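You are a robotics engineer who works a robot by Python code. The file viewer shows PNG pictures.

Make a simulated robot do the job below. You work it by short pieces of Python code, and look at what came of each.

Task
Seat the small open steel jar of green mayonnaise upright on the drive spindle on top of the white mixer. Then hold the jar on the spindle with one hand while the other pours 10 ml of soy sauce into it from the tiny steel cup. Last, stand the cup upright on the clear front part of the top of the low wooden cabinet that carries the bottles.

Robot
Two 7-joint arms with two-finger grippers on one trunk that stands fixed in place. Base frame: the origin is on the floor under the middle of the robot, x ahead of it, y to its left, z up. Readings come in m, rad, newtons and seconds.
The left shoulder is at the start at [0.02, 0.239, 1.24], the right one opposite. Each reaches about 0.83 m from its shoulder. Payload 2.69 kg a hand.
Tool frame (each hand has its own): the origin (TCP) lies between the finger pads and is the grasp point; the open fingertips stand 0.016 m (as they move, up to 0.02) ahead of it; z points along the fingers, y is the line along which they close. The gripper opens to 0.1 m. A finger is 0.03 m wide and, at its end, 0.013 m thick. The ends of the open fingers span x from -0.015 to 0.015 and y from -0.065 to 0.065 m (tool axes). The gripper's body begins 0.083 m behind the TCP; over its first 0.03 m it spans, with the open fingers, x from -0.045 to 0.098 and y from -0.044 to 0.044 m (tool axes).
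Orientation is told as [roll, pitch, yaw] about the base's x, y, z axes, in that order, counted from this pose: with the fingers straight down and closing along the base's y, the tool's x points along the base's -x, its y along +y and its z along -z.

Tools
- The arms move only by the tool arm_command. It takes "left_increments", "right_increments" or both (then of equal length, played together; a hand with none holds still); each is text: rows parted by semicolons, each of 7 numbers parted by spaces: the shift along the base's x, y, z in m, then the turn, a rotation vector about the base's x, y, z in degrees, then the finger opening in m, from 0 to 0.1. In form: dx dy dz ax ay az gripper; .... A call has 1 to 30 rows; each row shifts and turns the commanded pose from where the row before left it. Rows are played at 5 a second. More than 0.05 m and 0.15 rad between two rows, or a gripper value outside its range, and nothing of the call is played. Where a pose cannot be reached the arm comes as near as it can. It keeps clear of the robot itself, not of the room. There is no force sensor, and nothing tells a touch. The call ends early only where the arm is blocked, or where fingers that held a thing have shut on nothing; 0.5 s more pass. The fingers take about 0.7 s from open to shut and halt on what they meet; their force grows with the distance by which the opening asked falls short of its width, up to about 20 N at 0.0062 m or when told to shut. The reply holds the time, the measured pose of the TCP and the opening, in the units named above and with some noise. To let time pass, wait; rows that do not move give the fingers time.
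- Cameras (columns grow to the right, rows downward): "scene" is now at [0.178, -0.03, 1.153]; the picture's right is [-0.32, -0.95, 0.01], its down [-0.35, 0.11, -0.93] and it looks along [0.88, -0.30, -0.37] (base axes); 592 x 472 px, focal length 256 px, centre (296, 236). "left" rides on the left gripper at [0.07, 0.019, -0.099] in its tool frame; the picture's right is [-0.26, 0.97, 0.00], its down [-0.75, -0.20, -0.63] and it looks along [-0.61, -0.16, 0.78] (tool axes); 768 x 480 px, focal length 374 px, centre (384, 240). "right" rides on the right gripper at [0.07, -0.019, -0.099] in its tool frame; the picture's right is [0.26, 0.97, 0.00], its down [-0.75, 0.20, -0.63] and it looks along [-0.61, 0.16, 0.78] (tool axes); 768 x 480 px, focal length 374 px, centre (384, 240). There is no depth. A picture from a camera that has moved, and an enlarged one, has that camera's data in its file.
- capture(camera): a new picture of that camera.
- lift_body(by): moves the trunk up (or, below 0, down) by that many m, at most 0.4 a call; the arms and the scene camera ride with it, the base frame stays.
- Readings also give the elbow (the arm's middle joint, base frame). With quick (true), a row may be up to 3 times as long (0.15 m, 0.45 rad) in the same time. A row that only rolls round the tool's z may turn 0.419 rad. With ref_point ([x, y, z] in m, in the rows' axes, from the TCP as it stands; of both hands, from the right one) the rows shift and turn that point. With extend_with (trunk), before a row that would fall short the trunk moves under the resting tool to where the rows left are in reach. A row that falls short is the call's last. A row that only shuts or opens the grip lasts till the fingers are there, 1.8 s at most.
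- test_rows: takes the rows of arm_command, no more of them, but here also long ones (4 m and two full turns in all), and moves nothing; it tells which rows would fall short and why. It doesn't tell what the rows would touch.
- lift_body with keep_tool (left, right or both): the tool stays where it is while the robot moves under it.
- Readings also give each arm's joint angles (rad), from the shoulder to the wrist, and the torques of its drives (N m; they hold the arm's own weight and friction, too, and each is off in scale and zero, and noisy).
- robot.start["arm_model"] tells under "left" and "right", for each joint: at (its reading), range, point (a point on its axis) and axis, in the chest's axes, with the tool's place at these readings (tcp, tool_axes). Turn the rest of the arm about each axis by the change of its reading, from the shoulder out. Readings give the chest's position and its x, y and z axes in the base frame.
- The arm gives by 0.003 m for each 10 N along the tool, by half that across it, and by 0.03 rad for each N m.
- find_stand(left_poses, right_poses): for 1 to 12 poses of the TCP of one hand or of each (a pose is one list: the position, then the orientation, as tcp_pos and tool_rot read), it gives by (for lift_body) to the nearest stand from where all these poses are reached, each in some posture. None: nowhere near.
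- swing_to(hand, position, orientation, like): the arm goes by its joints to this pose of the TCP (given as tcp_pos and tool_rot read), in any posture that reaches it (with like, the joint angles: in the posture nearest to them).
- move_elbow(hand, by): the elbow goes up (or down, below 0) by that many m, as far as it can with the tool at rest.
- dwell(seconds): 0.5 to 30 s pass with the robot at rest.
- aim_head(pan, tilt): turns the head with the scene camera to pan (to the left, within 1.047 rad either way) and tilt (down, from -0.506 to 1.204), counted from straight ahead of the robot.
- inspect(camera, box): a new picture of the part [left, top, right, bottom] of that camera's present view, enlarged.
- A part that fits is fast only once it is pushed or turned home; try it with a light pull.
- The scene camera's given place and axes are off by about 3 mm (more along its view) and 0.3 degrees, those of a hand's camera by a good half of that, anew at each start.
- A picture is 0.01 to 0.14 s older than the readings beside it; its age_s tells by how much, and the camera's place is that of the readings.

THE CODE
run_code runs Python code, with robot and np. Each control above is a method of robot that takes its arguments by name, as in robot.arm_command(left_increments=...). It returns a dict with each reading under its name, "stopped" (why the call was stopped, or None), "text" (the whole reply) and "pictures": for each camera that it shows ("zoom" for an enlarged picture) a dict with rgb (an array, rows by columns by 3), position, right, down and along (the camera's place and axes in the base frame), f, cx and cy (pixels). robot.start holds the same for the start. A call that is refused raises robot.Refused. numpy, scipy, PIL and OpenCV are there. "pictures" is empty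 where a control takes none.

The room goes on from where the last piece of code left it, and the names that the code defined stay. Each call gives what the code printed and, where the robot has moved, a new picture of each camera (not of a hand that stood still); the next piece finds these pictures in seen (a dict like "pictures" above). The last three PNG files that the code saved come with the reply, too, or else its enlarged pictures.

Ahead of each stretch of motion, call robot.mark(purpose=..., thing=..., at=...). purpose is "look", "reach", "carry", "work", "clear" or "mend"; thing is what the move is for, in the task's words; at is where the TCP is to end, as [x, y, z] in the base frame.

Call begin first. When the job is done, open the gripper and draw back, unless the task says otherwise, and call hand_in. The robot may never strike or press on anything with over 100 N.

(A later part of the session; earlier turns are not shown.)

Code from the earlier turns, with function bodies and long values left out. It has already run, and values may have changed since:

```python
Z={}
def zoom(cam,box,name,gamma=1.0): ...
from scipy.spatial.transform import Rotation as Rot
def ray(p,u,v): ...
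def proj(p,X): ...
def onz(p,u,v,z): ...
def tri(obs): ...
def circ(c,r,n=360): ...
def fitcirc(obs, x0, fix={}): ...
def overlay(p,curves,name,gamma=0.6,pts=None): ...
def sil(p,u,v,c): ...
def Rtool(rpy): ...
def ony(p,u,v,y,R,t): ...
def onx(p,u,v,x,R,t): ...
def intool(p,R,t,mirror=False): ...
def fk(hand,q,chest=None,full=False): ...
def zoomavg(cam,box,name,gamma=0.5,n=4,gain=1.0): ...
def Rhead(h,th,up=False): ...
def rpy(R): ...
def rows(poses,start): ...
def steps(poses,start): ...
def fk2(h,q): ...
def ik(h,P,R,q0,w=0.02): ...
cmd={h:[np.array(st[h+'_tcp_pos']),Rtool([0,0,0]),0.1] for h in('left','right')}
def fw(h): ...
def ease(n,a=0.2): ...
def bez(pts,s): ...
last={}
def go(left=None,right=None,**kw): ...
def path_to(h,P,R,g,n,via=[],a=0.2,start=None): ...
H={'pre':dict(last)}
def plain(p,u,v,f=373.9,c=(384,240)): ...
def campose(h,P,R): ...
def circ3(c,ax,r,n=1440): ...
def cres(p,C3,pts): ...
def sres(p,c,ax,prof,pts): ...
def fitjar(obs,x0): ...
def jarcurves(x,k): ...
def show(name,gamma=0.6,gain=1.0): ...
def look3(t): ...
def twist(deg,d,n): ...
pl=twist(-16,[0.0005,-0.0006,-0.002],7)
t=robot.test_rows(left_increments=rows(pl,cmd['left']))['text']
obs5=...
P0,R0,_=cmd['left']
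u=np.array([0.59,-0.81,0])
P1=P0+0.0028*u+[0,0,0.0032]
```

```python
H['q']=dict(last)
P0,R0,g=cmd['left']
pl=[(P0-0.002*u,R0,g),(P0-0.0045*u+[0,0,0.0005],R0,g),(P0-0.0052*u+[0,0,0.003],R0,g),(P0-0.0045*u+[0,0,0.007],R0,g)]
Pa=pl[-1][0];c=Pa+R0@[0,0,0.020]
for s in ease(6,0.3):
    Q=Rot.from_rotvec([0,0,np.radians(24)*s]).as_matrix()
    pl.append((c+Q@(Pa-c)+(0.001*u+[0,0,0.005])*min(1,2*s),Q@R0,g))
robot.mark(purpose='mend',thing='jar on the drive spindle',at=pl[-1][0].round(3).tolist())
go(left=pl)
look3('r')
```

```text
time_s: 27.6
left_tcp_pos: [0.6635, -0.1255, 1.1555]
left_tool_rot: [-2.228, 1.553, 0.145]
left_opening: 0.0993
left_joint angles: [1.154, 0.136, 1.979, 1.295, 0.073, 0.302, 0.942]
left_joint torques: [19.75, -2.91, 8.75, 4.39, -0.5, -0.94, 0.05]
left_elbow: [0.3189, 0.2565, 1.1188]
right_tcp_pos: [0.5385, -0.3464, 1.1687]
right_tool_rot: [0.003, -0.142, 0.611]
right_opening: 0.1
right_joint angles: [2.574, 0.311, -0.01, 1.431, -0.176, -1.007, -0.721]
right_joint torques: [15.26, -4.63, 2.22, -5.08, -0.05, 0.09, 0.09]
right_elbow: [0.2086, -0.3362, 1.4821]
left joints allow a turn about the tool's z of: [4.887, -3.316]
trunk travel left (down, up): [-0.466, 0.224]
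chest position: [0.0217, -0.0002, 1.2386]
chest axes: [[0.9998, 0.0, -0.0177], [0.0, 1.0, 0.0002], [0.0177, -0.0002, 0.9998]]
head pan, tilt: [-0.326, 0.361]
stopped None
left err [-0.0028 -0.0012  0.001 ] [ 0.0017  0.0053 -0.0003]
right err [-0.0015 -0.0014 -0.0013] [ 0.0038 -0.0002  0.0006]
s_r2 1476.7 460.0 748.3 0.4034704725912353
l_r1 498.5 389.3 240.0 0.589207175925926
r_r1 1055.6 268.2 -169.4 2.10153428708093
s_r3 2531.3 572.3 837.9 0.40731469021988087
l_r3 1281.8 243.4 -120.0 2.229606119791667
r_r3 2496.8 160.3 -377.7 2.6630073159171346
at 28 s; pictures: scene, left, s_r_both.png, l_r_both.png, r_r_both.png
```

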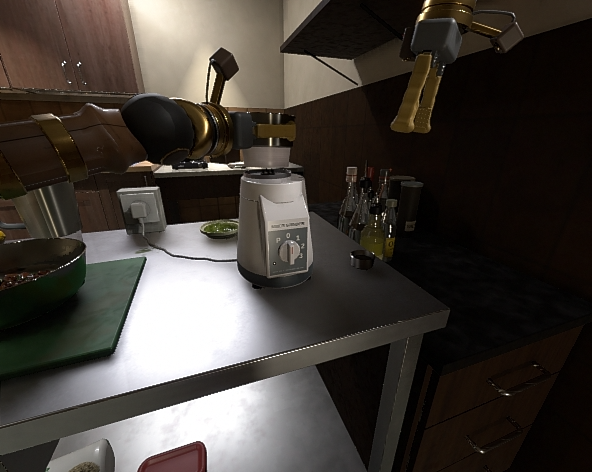

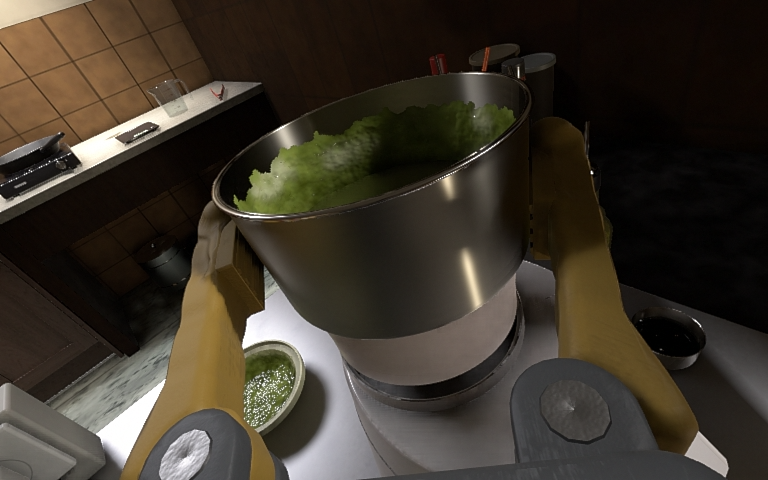

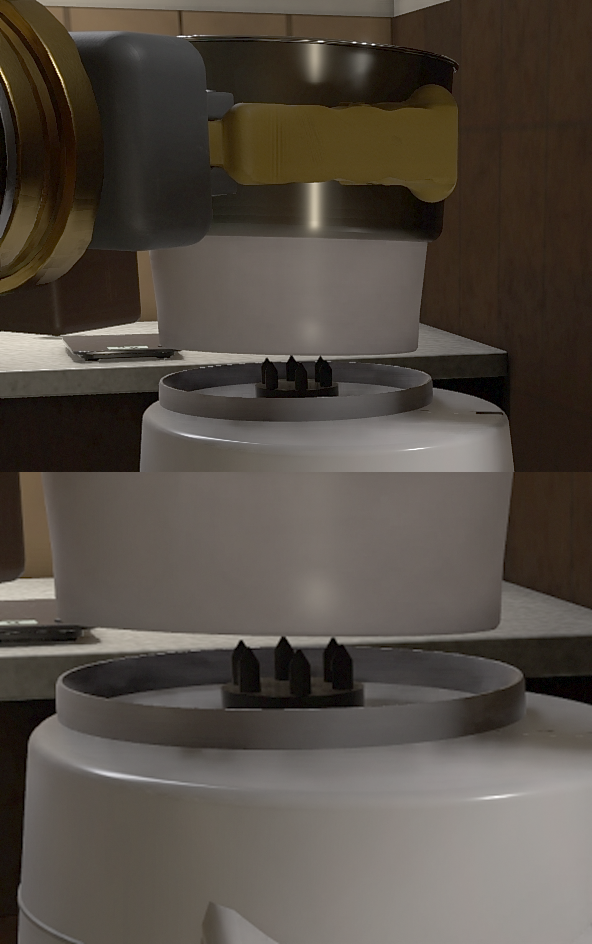

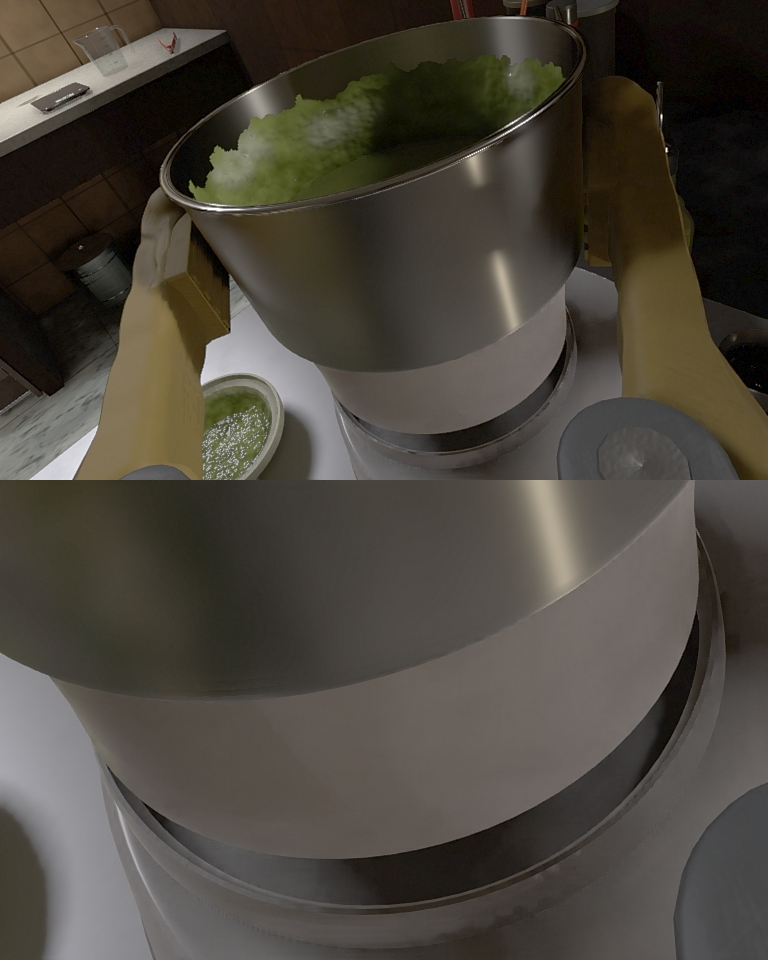

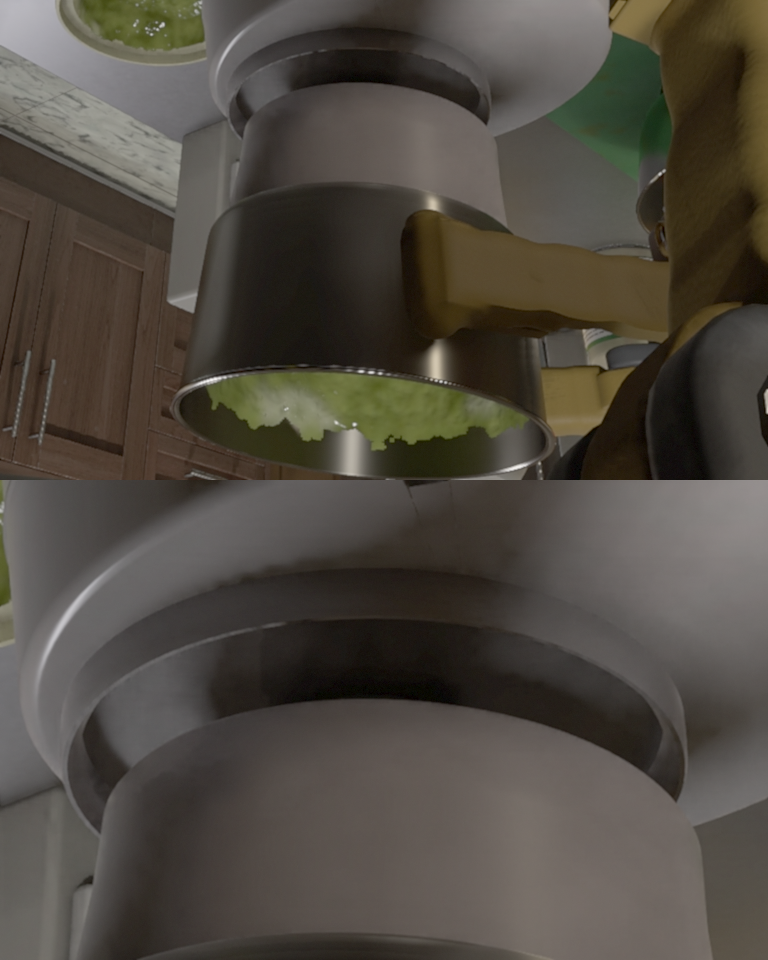

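```python
H['r']=dict(last)
obs6={'left':dict(rim=[(Z['l_r1'],[(164,180),(182,140),(230,100),(300,63),(380,36),(450,21),(520,18),(560,26),(584,55),(571,82),(530,117),(470,151),(400,180),(320,200),(250,210),(195,206)])],
   base=[(Z['l_r3'],[(130,307),(190,352),(260,374),(340,379),(420,367),(500,341),(580,296),(640,238),(685,160)])],
   ring=[(Z['l_r3'],[(130,320),(180,377),(260,418),(360,432),(450,421),(530,392),(600,348),(660,285),(705,205)])]),
 'right':dict(rim=[(Z['r_r1'],[(173,408),(195,384),(250,371),(330,369),(410,376),(480,393),(530,417),(553,445),(535,465),(490,476),(290,469),(210,445)])],
  base=[(Z['r_r3'],[(120,295),(180,259),(270,230),(380,219),(490,231),(590,263),(670,315)])],
  ring=[(Z['r_r3'],[(78,243),(130,194),(220,158),(300,143),(380,139),(470,145),(560,169),(640,215)])],skirt=[(Z['r_r3'],[(101,350),(96,400),(703,380),(706,420)])],ringsil=[(Z['r_r3'],[(63,287),(688,275)])]),
 'scene':dict(ring=[(Z['s_r3'],[(100,225),(160,233),(230,237),(300,237),(400,233),(470,225),(120,187),(200,178),(400,176),(470,183)])],ringsil=[(Z['s_r3'],[(56,210),(526,206)])],
  base=[(Z['s_r3'],[(80,153),(150,159),(250,162),(350,163),(450,161)])],
  rim=[(Z['s_r2'],[(220,37),(300,40),(400,49)])],skirt=[(Z['s_r3'],[(56,135),(53,80),(501,140),(505,80)])],rimsil=[(Z['s_r2'],[(459,67)])])}
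xj6=fitjar(obs6,[0.675,-0.138,1.092,0.02,-0.03,0.6778,-0.139,1.083])
for drop in obs6: fitjar({k:v for k,v in obs6.items() if k!=drop},xj6[:8])
```

```text
base [ 0.6733 -0.1375  1.0943] tilt deg [ 2.47 -2.43] ring [ 0.6756 -0.1402  1.0837] diff [ 0.0023 -0.0027 -0.0105] [0.0418 0.0445 0.0849] [ 0.0044  0.001   0.0006 -0.0009 -0.0011 -0.0011 -0.0065  0.0003  0.0016] rms 1.11
base [ 0.6718 -0.1381  1.0936] tilt deg [ 2.47 -2.73] ring [ 0.6742 -0.1407  1.083 ] diff [ 0.0024 -0.0026 -0.0105] [0.0418 0.0448 0.085 ] [ 0.0007 -0.0002 -0.0005 -0.0043  0.0008  0.0022] rms 0.99
base [ 0.6775 -0.1373  1.0944] tilt deg [ 2.29 -2.05] ring [ 0.6804 -0.1402  1.0834] diff [ 0.0029 -0.0029 -0.011 ] [0.0421 0.0451 0.0856] [ 0.0008  0.0002 -0.0003 -0.0066 -0.0008  0.0012] rms 0.9
base [ 0.6751 -0.1376  1.0941] tilt deg [ 2.4  -2.53] ring [ 0.6772 -0.1404  1.0836] diff [ 0.0022 -0.0028 -0.0105] [0.0418 0.0444 0.0849] [ 0.0027  0.0012  0.0008 -0.0027 -0.0012 -0.0008] rms 1.09
at 28 s; pictures: none, as the robot has not moved
```

```python
ax=np.array([np.radians(2.42),np.radians(-2.42),1]);ax/=np.linalg.norm(ax)
dR=Rot.from_rotvec([0,0,np.radians(-11)]).as_matrix()@Rot.from_rotvec(np.cross(ax,[0,0,1])).as_matrix()
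P0,R0,g=cmd['left']
b=P0+0.0165*fw(-44)+[0,0,-0.0605]
P1=b+dR@(P0-b)+[0.0024,-0.0027,0]
P2=P1+[0,0,-0.0065]
pl=path_to('left',P1+[0,0,-0.002],dR@R0,g,5,a=0.3)+[(P1+[0,0,-0.0045],dR@R0,g),(P2,dR@R0,g)]
robot.mark(purpose='carry',thing='jar onto the drive spindle of the white mixer',at=(P1+[0,0,-0.017]).round(3).tolist())
go(left=pl)
look3('s')
```

```text
time_s: 29.3
left_tcp_pos: [0.6673, -0.1225, 1.1489]
left_tool_rot: [-2.884, 1.499, -0.707]
left_opening: 0.0993
left_joint angles: [1.237, 0.173, 1.843, 1.145, 0.185, -0.058, 0.969]
left_joint torques: [20.54, -2.3, 8.8, 2.82, 0.04, -1.03, -0.04]
left_elbow: [0.3262, 0.265, 1.1429]
right_tcp_pos: [0.5386, -0.3464, 1.1687]
right_tool_rot: [0.003, -0.142, 0.611]
right_opening: 0.1
right_joint angles: [2.574, 0.311, -0.01, 1.431, -0.176, -1.007, -0.721]
right_joint torques: [14.77, -4.39, 2.15, -5.3, -0.01, 0.06, 0.08]
right_elbow: [0.2086, -0.3362, 1.4821]
left joints allow a turn about the tool's z of: [5.061, -2.793]
trunk travel left (down, up): [-0.466, 0.224]
chest position: [0.0218, -0.0002, 1.2386]
chest axes: [[0.9998, 0.0, -0.0178], [0.0, 1.0, 0.0001], [0.0178, -0.0001, 0.9998]]
head pan, tilt: [-0.326, 0.361]
stopped None
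left err [-0.0018 -0.0005  0.002 ] [ 0.0065  0.0012 -0.0047]
right err [-0.0014 -0.0014 -0.0013] [ 0.0038 -0.0002  0.0006]
s_s2 1476.7 460.0 748.3 0.4055246984272408
l_s1 498.5 389.3 240.0 0.5541580765335649
r_s1 1055.6 268.2 -169.4 1.8023977692072937
s_s3 2531.3 572.3 837.9 0.40772028649412123
l_s3 1281.8 243.4 -120.0 1.230823658130787
r_s3 2496.8 160.3 -377.7 1.6072434941978282
at 29 s; pictures: scene, left, s_s_both.png, l_s_both.png, r_s_both.png
```

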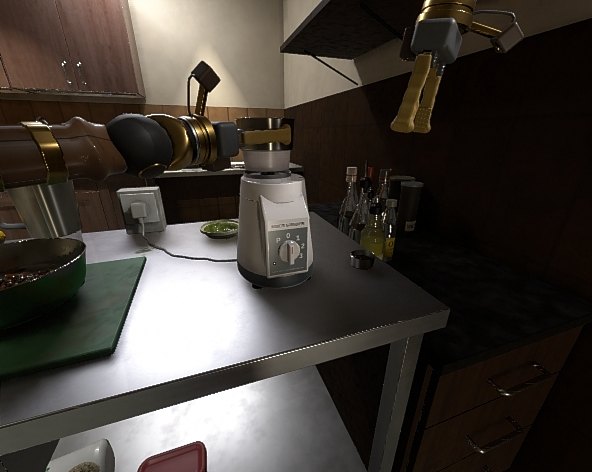

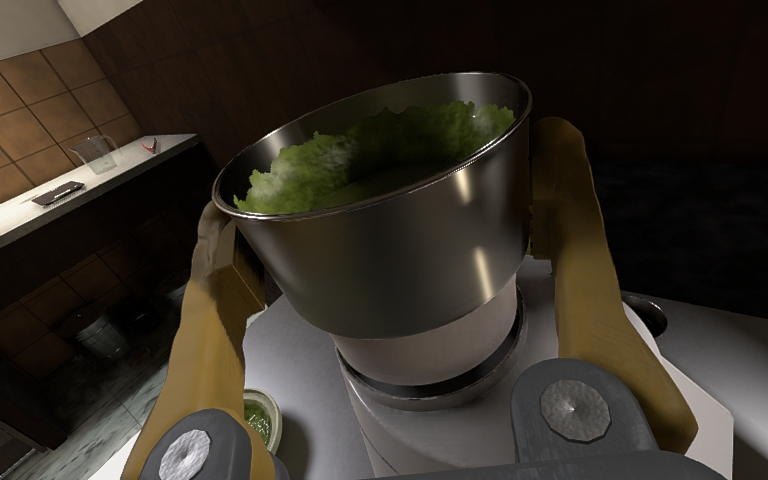

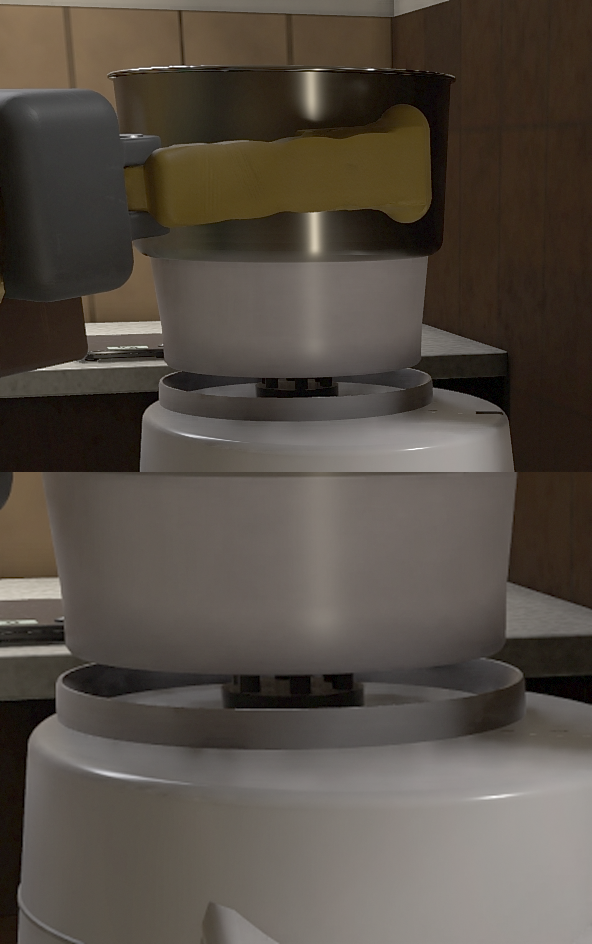

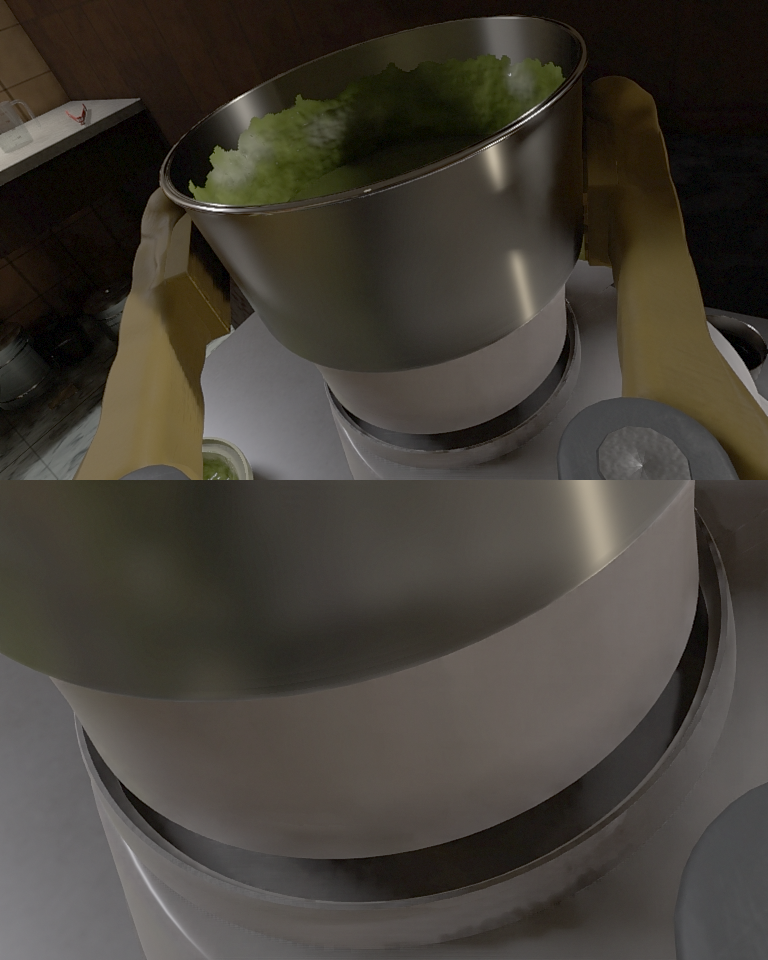

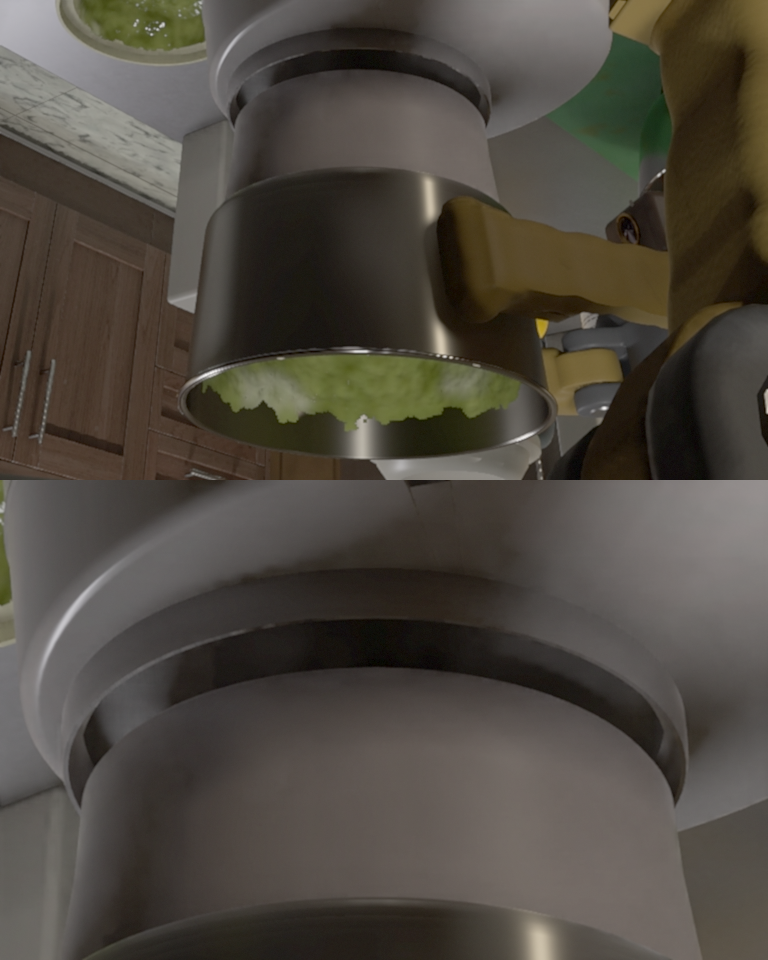

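```python
H['s']=dict(last)
obs7={'left':dict(rim=[(Z['l_s1'],[(164,180),(182,140),(230,100),(300,63),(380,36),(450,21),(520,17),(560,26),(584,55),(571,82),(530,117),(470,151),(400,181),(320,201),(250,211),(195,207)])],
   base=[(Z['l_s3'],[(130,307),(190,352),(260,374),(340,379),(420,367),(500,341),(580,296),(640,238),(685,160)])],
   ring=[(Z['l_s3'],[(110,300),(180,377),(260,414),(360,425),(450,414),(530,386),(600,343),(660,285),(712,200)])]),
 'right':dict(rim=[(Z['r_s1'],[(181,402),(205,376),(270,357),(350,351),(430,356),(500,372),(543,394),(555,417),(530,440),(470,454),(390,459),(300,454),(220,435)])],
  base=[(Z['r_s3'],[(110,268),(180,224),(270,197),(380,187),(490,200),(590,234),(660,287)])],
  ring=[(Z['r_s3'],[(78,243),(130,194),(220,158),(300,143),(380,139),(470,145),(560,169),(640,215)])],skirt=[(Z['r_s3'],[(80,340),(75,400),(678,340),(684,400)])],ringsil=[(Z['r_s3'],[(63,287),(688,275)])]),
 'scene':dict(ring=[(Z['s_s3'],[(100,225),(160,233),(230,237),(300,237),(400,233),(470,225)])],ringsil=[(Z['s_s3'],[(56,210),(526,206)])],
  base=[(Z['s_s3'],[(90,188),(150,197),(250,202),(350,201),(450,193)])],
  rim=[(Z['s_s2'],[(200,67),(300,67),(400,70)])],skirt=[(Z['s_s3'],[(66,168),(62,120),(506,165),(509,120)])],rimsil=[(Z['s_s2'],[(457,77),(107,75)])])}
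xj7=fitjar(obs7,[0.675,-0.139,1.089,0.0,0,0.6756,-0.14,1.0837])
for drop in obs7: fitjar({k:v for k,v in obs7.items() if k!=drop},xj7[:8])
d=xj7[5:8]-xj7[:3]
if np.linalg.norm(d[:2])<0.002:
    P0,R0,g=cmd['left']
    P1=P0+[d[0],d[1],d[2]+0.0005]
    go(left=path_to('left',P1,R0,g,4,via=[P0+[d[0],d[1],-0.002]],a=0.3))
    look3('t')
```

```text
base [ 0.6759 -0.1392  1.0897] tilt deg [ 0.04 -0.05] ring [ 0.6757 -0.1401  1.0841] diff [-0.0002 -0.0009 -0.0055] [0.0417 0.0444 0.085 ] [ 0.004   0.0009  0.001  -0.0008 -0.0011 -0.0017 -0.0083  0.0005  0.0014] rms 1.21
base [ 0.6745 -0.1395  1.0882] tilt deg [ 0.25 -0.33] ring [ 0.6747 -0.1402  1.0828] diff [ 0.0001 -0.0007 -0.0054] [0.0418 0.0449 0.0852] [ 0.0007 -0.0001 -0.0005 -0.0055  0.0005  0.0026] rms 0.86
base [ 0.6798 -0.1391  1.0902] tilt deg [-0.3   0.26] ring [ 0.6793 -0.14    1.0842] diff [-0.0004 -0.001  -0.006 ] [0.042  0.0446 0.0857] [ 0.0008  0.0002 -0.0002 -0.0085 -0.0006  0.0007] rms 0.99
base [ 0.6774 -0.1394  1.0894] tilt deg [ 0.02 -0.06] ring [ 0.677  -0.1404  1.0841] diff [-0.0003 -0.001  -0.0053] [0.0417 0.0444 0.0849] [ 0.0025  0.0012  0.0013 -0.0025 -0.0012 -0.0013] rms 1.25
time_s: 30.2
left_tcp_pos: [0.6663, -0.1229, 1.1446]
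left_tool_rot: [-2.9, 1.499, -0.724]
left_opening: 0.0993
left_joint angles: [1.222, 0.169, 1.854, 1.143, 0.182, -0.061, 0.956]
left_joint torques: [20.44, -2.29, 8.69, 2.82, 0.0, -1.02, 0.01]
left_elbow: [0.3295, 0.2673, 1.1379]
right_tcp_pos: [0.5386, -0.3464, 1.1687]
right_tool_rot: [0.003, -0.142, 0.611]
right_opening: 0.1
right_joint angles: [2.574, 0.311, -0.01, 1.431, -0.176, -1.007, -0.721]
right_joint torques: [15.32, -4.29, 2.18, -5.04, -0.03, 0.07, 0.06]
right_elbow: [0.2086, -0.3362, 1.4821]
left joints allow a turn about the tool's z of: [5.061, -2.793]
trunk travel left (down, up): [-0.466, 0.224]
chest position: [0.0217, -0.0002, 1.2386]
chest axes: [[0.9998, 0.0, -0.0177], [0.0, 1.0, 0.0001], [0.0177, -0.0001, 0.9998]]
head pan, tilt: [-0.326, 0.361]
stopped None
left err [-0.0026 -0.0001  0.0028] [ 0.0057  0.0019 -0.0057]
right err [-0.0014 -0.0014 -0.0013] [ 0.0038 -0.0002  0.0006]
s_t2 1476.7 460.0 748.3 0.40542687814933576
l_t1 498.5 389.3 240.0 0.8383015950520833
r_t1 1055.6 268.2 -169.4 1.2897090730182368
s_t3 2531.3 572.3 837.9 0.40695084650328295
l_t3 1281.8 243.4 -120.0 0.5119244610821759
r_t3 2496.8 160.3 -377.7 1.5668770818890327
at 30 s; pictures: scene, left, s_t_both.png, l_t_both.png, r_t_both.png
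```

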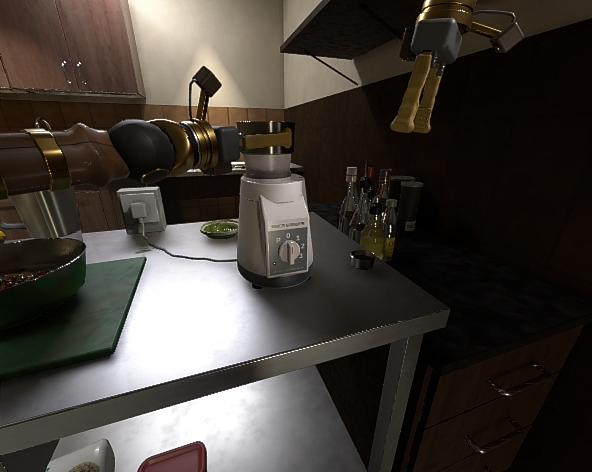

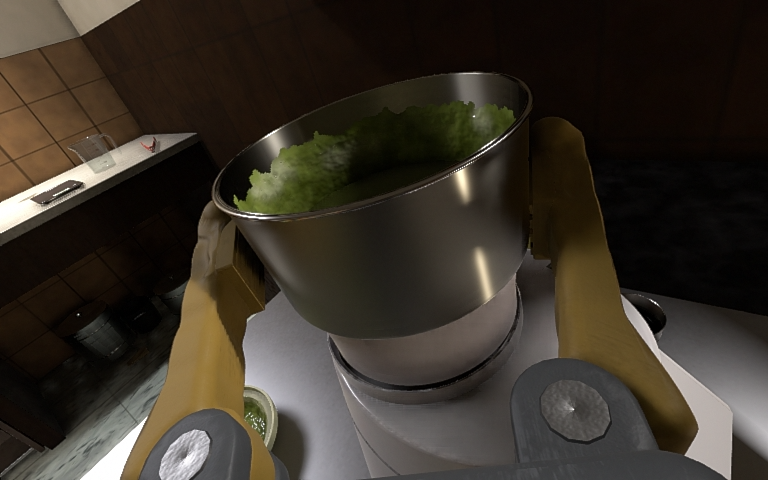

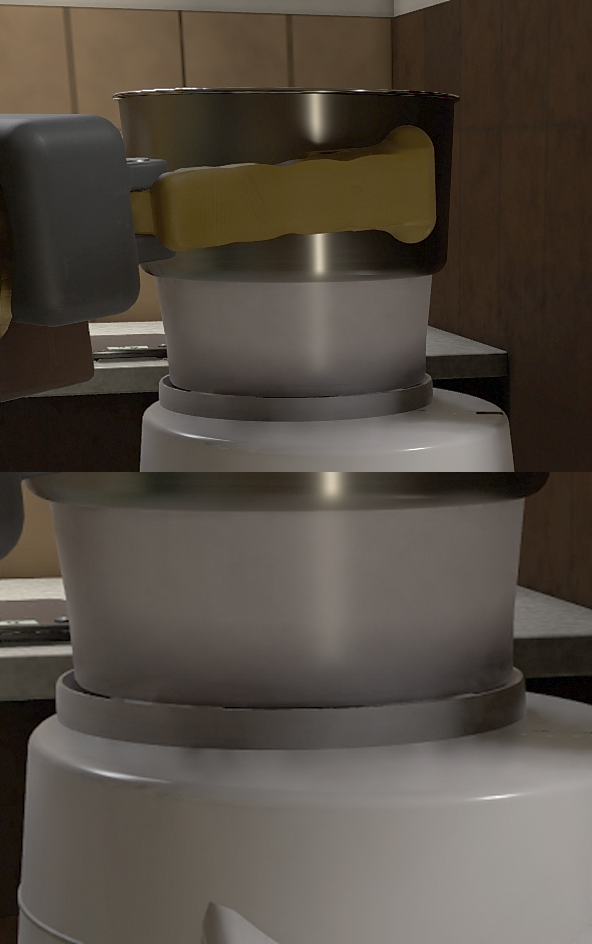

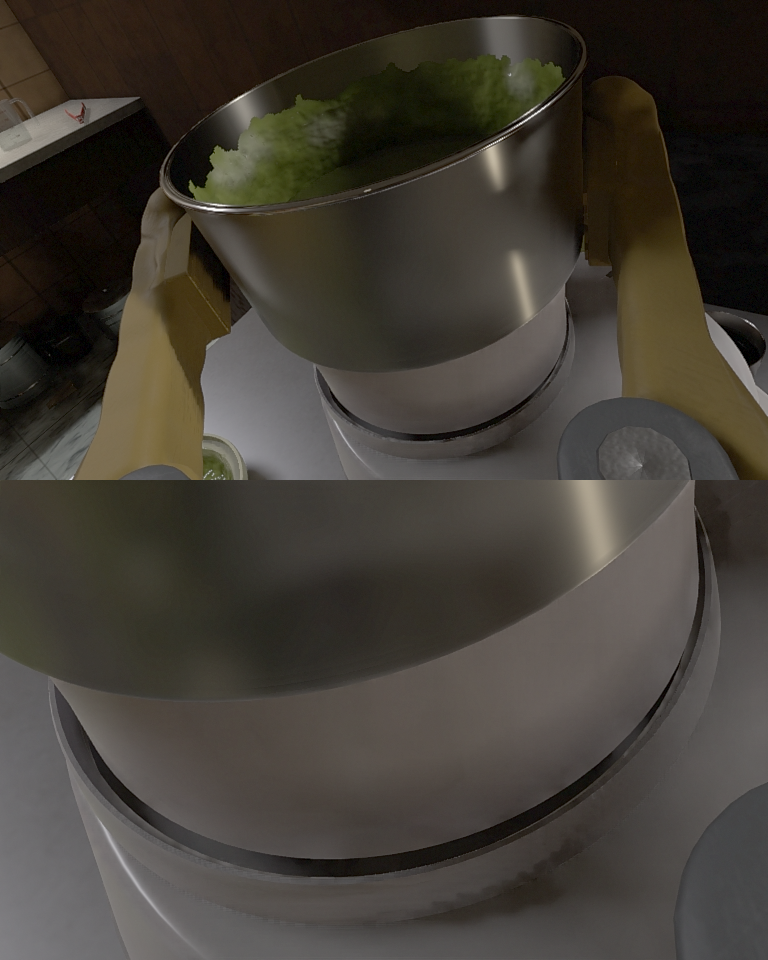

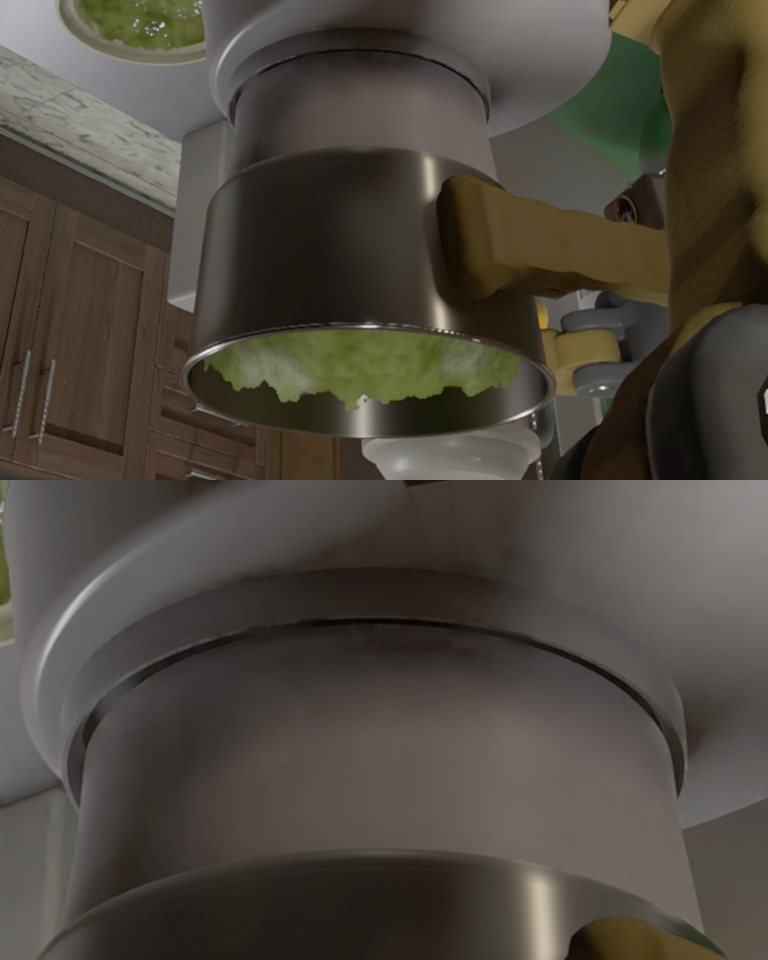

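```python
H['t']=dict(last)
obs8={'left':dict(rim=[(Z['l_t1'],obs7['left']['rim'][0][1])],base=[(Z['l_t3'],obs7['left']['base'][0][1])],
   ring=[(Z['l_t3'],[(65,260),(115,325),(180,369),(260,394),(340,399),(420,388),(500,360),(580,314),(645,254),(695,170)])]),
 'right':dict(rim=[(Z['r_t1'],[(183,378),(205,352),(270,332),(350,326),(430,331),(500,346),(540,364),(554,388),(530,413),(470,429),(390,435),(300,430),(220,410)])],
  base=[(Z['r_t3'],[(100,247),(160,192),(260,158),(380,145),(490,157),(590,193),(655,245)])],
  ring=[(Z['r_t3'],obs7['right']['ring'][0][1])],skirt=[(Z['r_t3'],[(79,340),(74,400),(682,340),(689,400)])],ringsil=[(Z['r_t3'],[(63,287),(688,275)])]),
 'scene':dict(ring=[(Z['s_t3'],[(100,225),(160,233),(230,237),(300,237),(400,233),(470,225)])],ringsil=[(Z['s_t3'],[(56,210),(526,206)])],
  rim=[(Z['s_t2'],[(200,90),(300,90),(400,92)])],skirt=[(Z['s_t3'],[(75,200),(71,150),(514,198),(516,150)])],rimsil=[(Z['s_t2'],[(461,98),(112,97)])])}
xj8=fitjar(obs8,[0.675,-0.139,1.084,0.0,0,0.6756,-0.14,1.0837])
for drop in obs8: fitjar({k:v for k,v in obs8.items() if k!=drop},xj8[:8])
d=xj8[5:8]-xj8[:3]
if np.linalg.norm(d[:2])<0.0015:
    P0,R0,g=cmd['left']
    go(left=[(P0+[d[0],d[1],-0.0003],R0,g),(P0+[d[0],d[1],-0.0015],R0,g),(P0+[d[0],d[1],-0.003],R0,g)])
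    look3('u')
```

```text
base [ 0.6751 -0.1402  1.0827] tilt deg [0.16 0.21] ring [ 0.6762 -0.14    1.0829] diff [0.0011 0.0002 0.0002] [0.0416 0.0443 0.0849] [ 0.0033  0.0004  0.0002 -0.0007 -0.0005 -0.0008 -0.0092  0.0005  0.0027] rms 0.99
base [ 0.6735 -0.1404  1.0824] tilt deg [0.39 0.06] ring [ 0.6747 -0.1399  1.0827] diff [0.0013 0.0005 0.0003] [0.0416 0.0449 0.0848] [ 0.0008 -0.0001 -0.0006 -0.0067  0.0005  0.0029] rms 0.67
base [ 0.6785 -0.1405  1.0828] tilt deg [-0.28  0.45] ring [ 0.6795 -0.1404  1.0825] diff [ 0.001   0.0001 -0.0004] [0.042  0.0446 0.0855] [ 0.0008  0.0001 -0.0005 -0.0084 -0.0002  0.0025] rms 0.86
base [ 0.6763 -0.1403  1.0825] tilt deg [0.17 0.2 ] ring [ 0.6773 -0.1402  1.0828] diff [0.001  0.0001 0.0002] [0.0415 0.0442 0.0847] [ 0.0021  0.0007  0.0005 -0.0021 -0.0007 -0.0005] rms 0.95
time_s: 31.2
left_tcp_pos: [0.666, -0.1233, 1.1435]
left_tool_rot: [-2.977, 1.495, -0.801]
left_opening: 0.0993
left_joint angles: [1.22, 0.162, 1.855, 1.129, 0.183, -0.073, 0.956]
left_joint torques: [17.78, -1.85, 6.03, 2.26, -0.24, -0.35, -0.22]
left_elbow: [0.3268, 0.2617, 1.1349]
right_tcp_pos: [0.538, -0.3462, 1.1691]
right_tool_rot: [0.003, -0.142, 0.611]
right_opening: 0.1
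right_joint angles: [2.573, 0.311, -0.01, 1.431, -0.176, -1.007, -0.721]
right_joint torques: [14.72, -4.17, 2.21, -5.15, -0.01, 0.04, 0.07]
right_elbow: [0.2086, -0.3362, 1.4821]
left joints allow a turn about the tool's z of: [5.061, -2.793]
trunk travel left (down, up): [-0.466, 0.224]
chest position: [0.0205, 0.0011, 1.2393]
chest axes: [[0.9999, 0.0, -0.0171], [0.0, 1.0, -0.0001], [0.0171, 0.0001, 0.9999]]
head pan, tilt: [-0.326, 0.361]
stopped None
left err [-0.0039 -0.0006  0.0047] [-0.0012  0.0029 -0.006 ]
right err [-0.002  -0.0012 -0.0009] [ 0.0038 -0.0002  0.0006]
s_u2 1476.7 460.0 748.3 0.40595713563139413
l_u1 498.5 389.3 240.0 0.7944028501157407
r_u1 1055.6 268.2 -169.4 2.0193834541748195
s_u3 2531.3 572.3 837.9 0.40739640593983817
l_u3 1281.8 243.4 -120.0 0.48533393012152776
r_u3 2496.8 160.3 -377.7 1.754166489119541
at 31 s; pictures: scene, left, s_u_both.png, l_u_both.png, r_u_both.png
```

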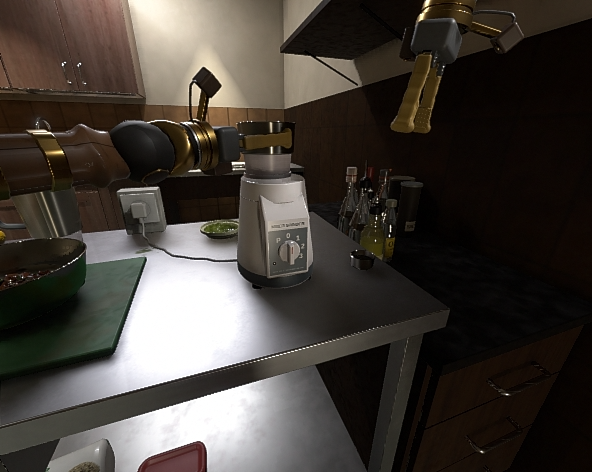

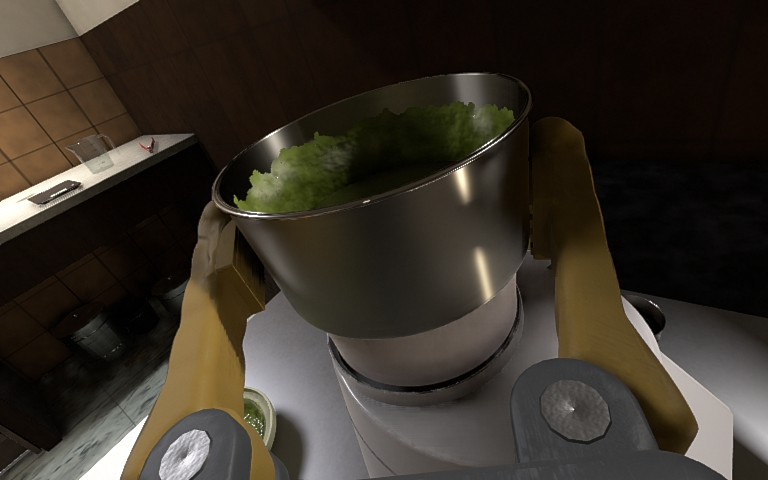

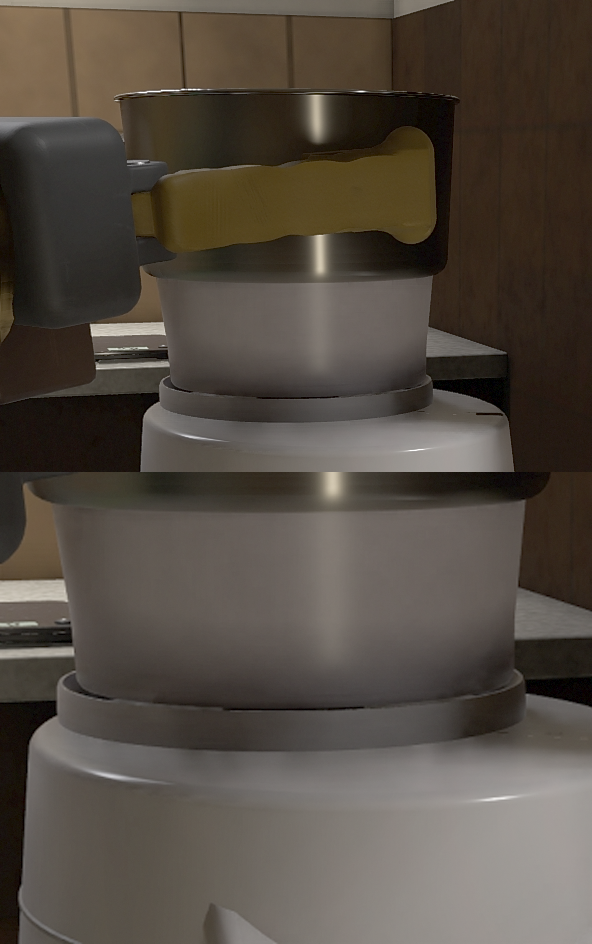

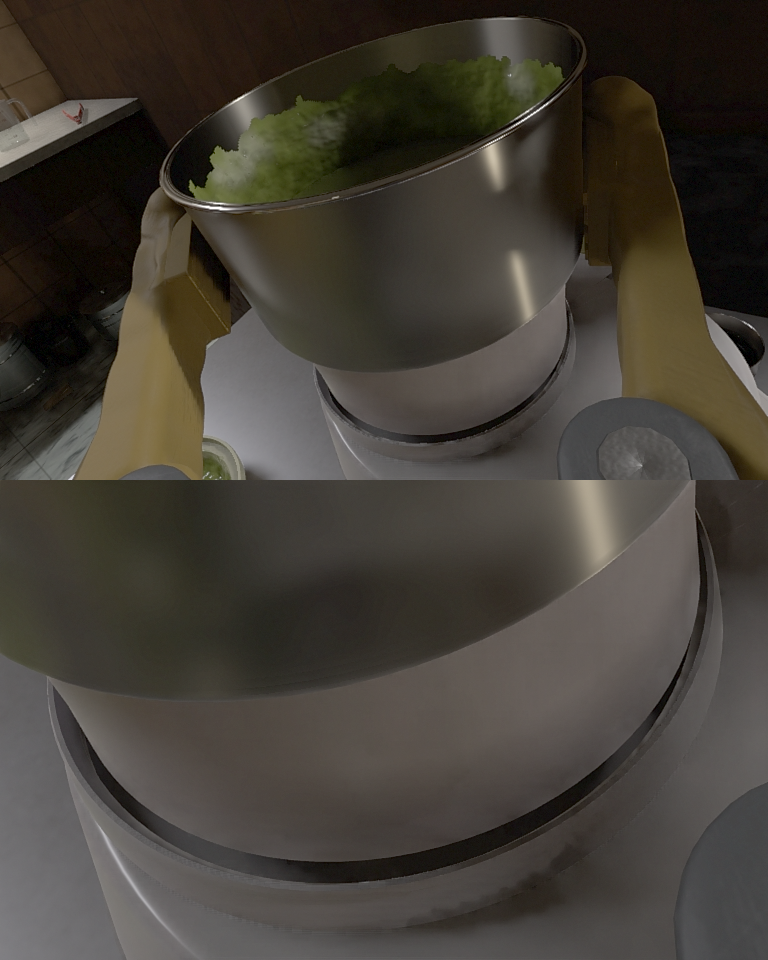

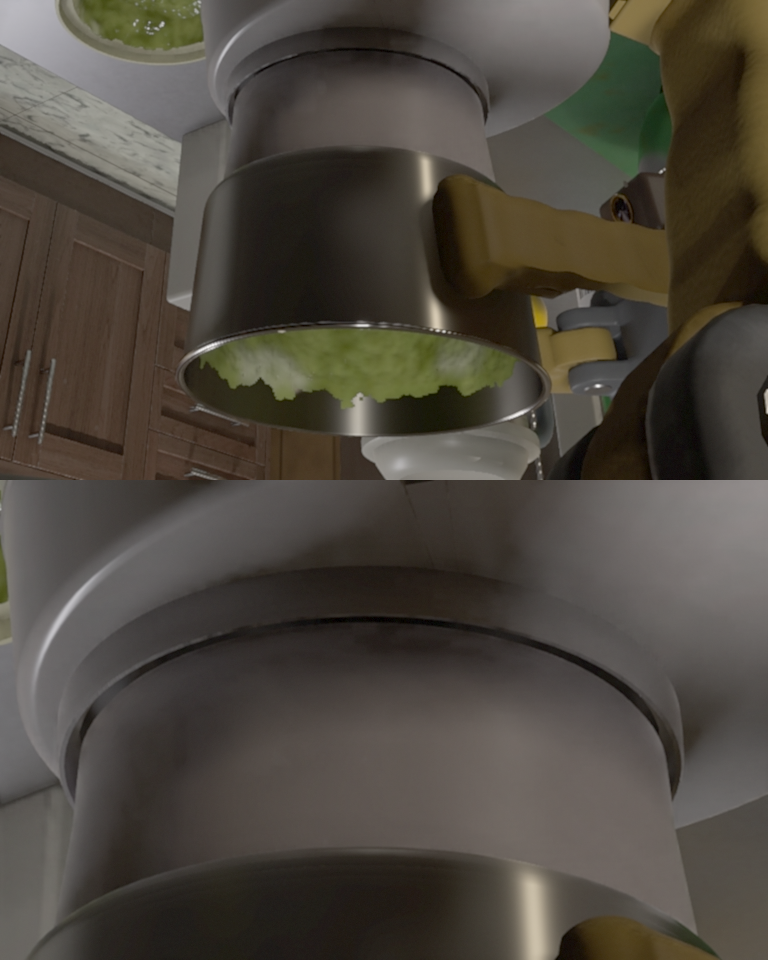

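```python
H['u']=dict(last)
P0,R0,g=cmd['left']
f=fw(-55);lf=fw(35)
b=P0+0.0205*f+[0,0,-0.0595]
def tilted(deg,d):
    Q=Rot.from_rotvec(lf*np.radians(deg)).as_matrix()
    return (b+Q@(P0-b)+np.array(d),Q@R0,g)
up=np.array([0,0,1.])
sh=0.0003*lf-0.0014*f
pl=[tilted(0,0.003*up),tilted(0.6,0.0055*up+sh*0.6),tilted(1.7,0.006*up+sh),tilted(2.8,0.0057*up+sh),tilted(3.3,0.0048*up+sh),tilted(3.3,0.0036*up+sh)]
robot.mark(purpose='mend',thing='jar on the drive spindle',at=pl[-1][0].round(3).tolist())
go(left=pl)
look3('v')
```

```text
time_s: 32.7
left_tcp_pos: [0.669, -0.1248, 1.1459]
left_tool_rot: [-2.39, 1.553, -0.215]
left_opening: 0.0993
left_joint angles: [1.302, 0.178, 1.754, 1.14, 0.216, -0.035, 1.03]
left_joint torques: [20.68, -1.6, 9.18, 2.65, -0.01, -0.84, -0.01]
left_elbow: [0.333, 0.2658, 1.161]
right_tcp_pos: [0.5387, -0.3463, 1.1687]
right_tool_rot: [0.003, -0.142, 0.611]
right_opening: 0.1
right_joint angles: [2.574, 0.311, -0.01, 1.431, -0.176, -1.007, -0.721]
right_joint torques: [15.05, -4.06, 2.05, -5.13, -0.01, 0.05, 0.13]
right_elbow: [0.2086, -0.3362, 1.4821]
left joints allow a turn about the tool's z of: [5.236, -2.618]
trunk travel left (down, up): [-0.466, 0.224]
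chest position: [0.0206, 0.0007, 1.2371]
chest axes: [[0.9998, 0.0, -0.0178], [0.0, 1.0, 0.0001], [0.0178, -0.0001, 0.9998]]
head pan, tilt: [-0.326, 0.361]
stopped None
left err [-0.0024 -0.0006  0.0024] [ 0.0021  0.0055 -0.0064]
right err [-0.0013 -0.0013 -0.0013] [ 0.0038 -0.0002  0.0006]
s_v2 1476.7 460.0 748.3 0.4059440133989922
l_v1 498.5 389.3 240.0 1.070875831886574
r_v1 1055.6 268.2 -169.4 0.9091251480925827
s_v3 2531.3 572.3 837.9 0.4067939761795694
l_v3 1281.8 243.4 -120.0 0.9830073603877315
r_v3 2496.8 160.3 -377.7 1.350982136503264
at 33 s; pictures: scene, left, s_v_both.png, l_v_both.png, r_v_both.png
```

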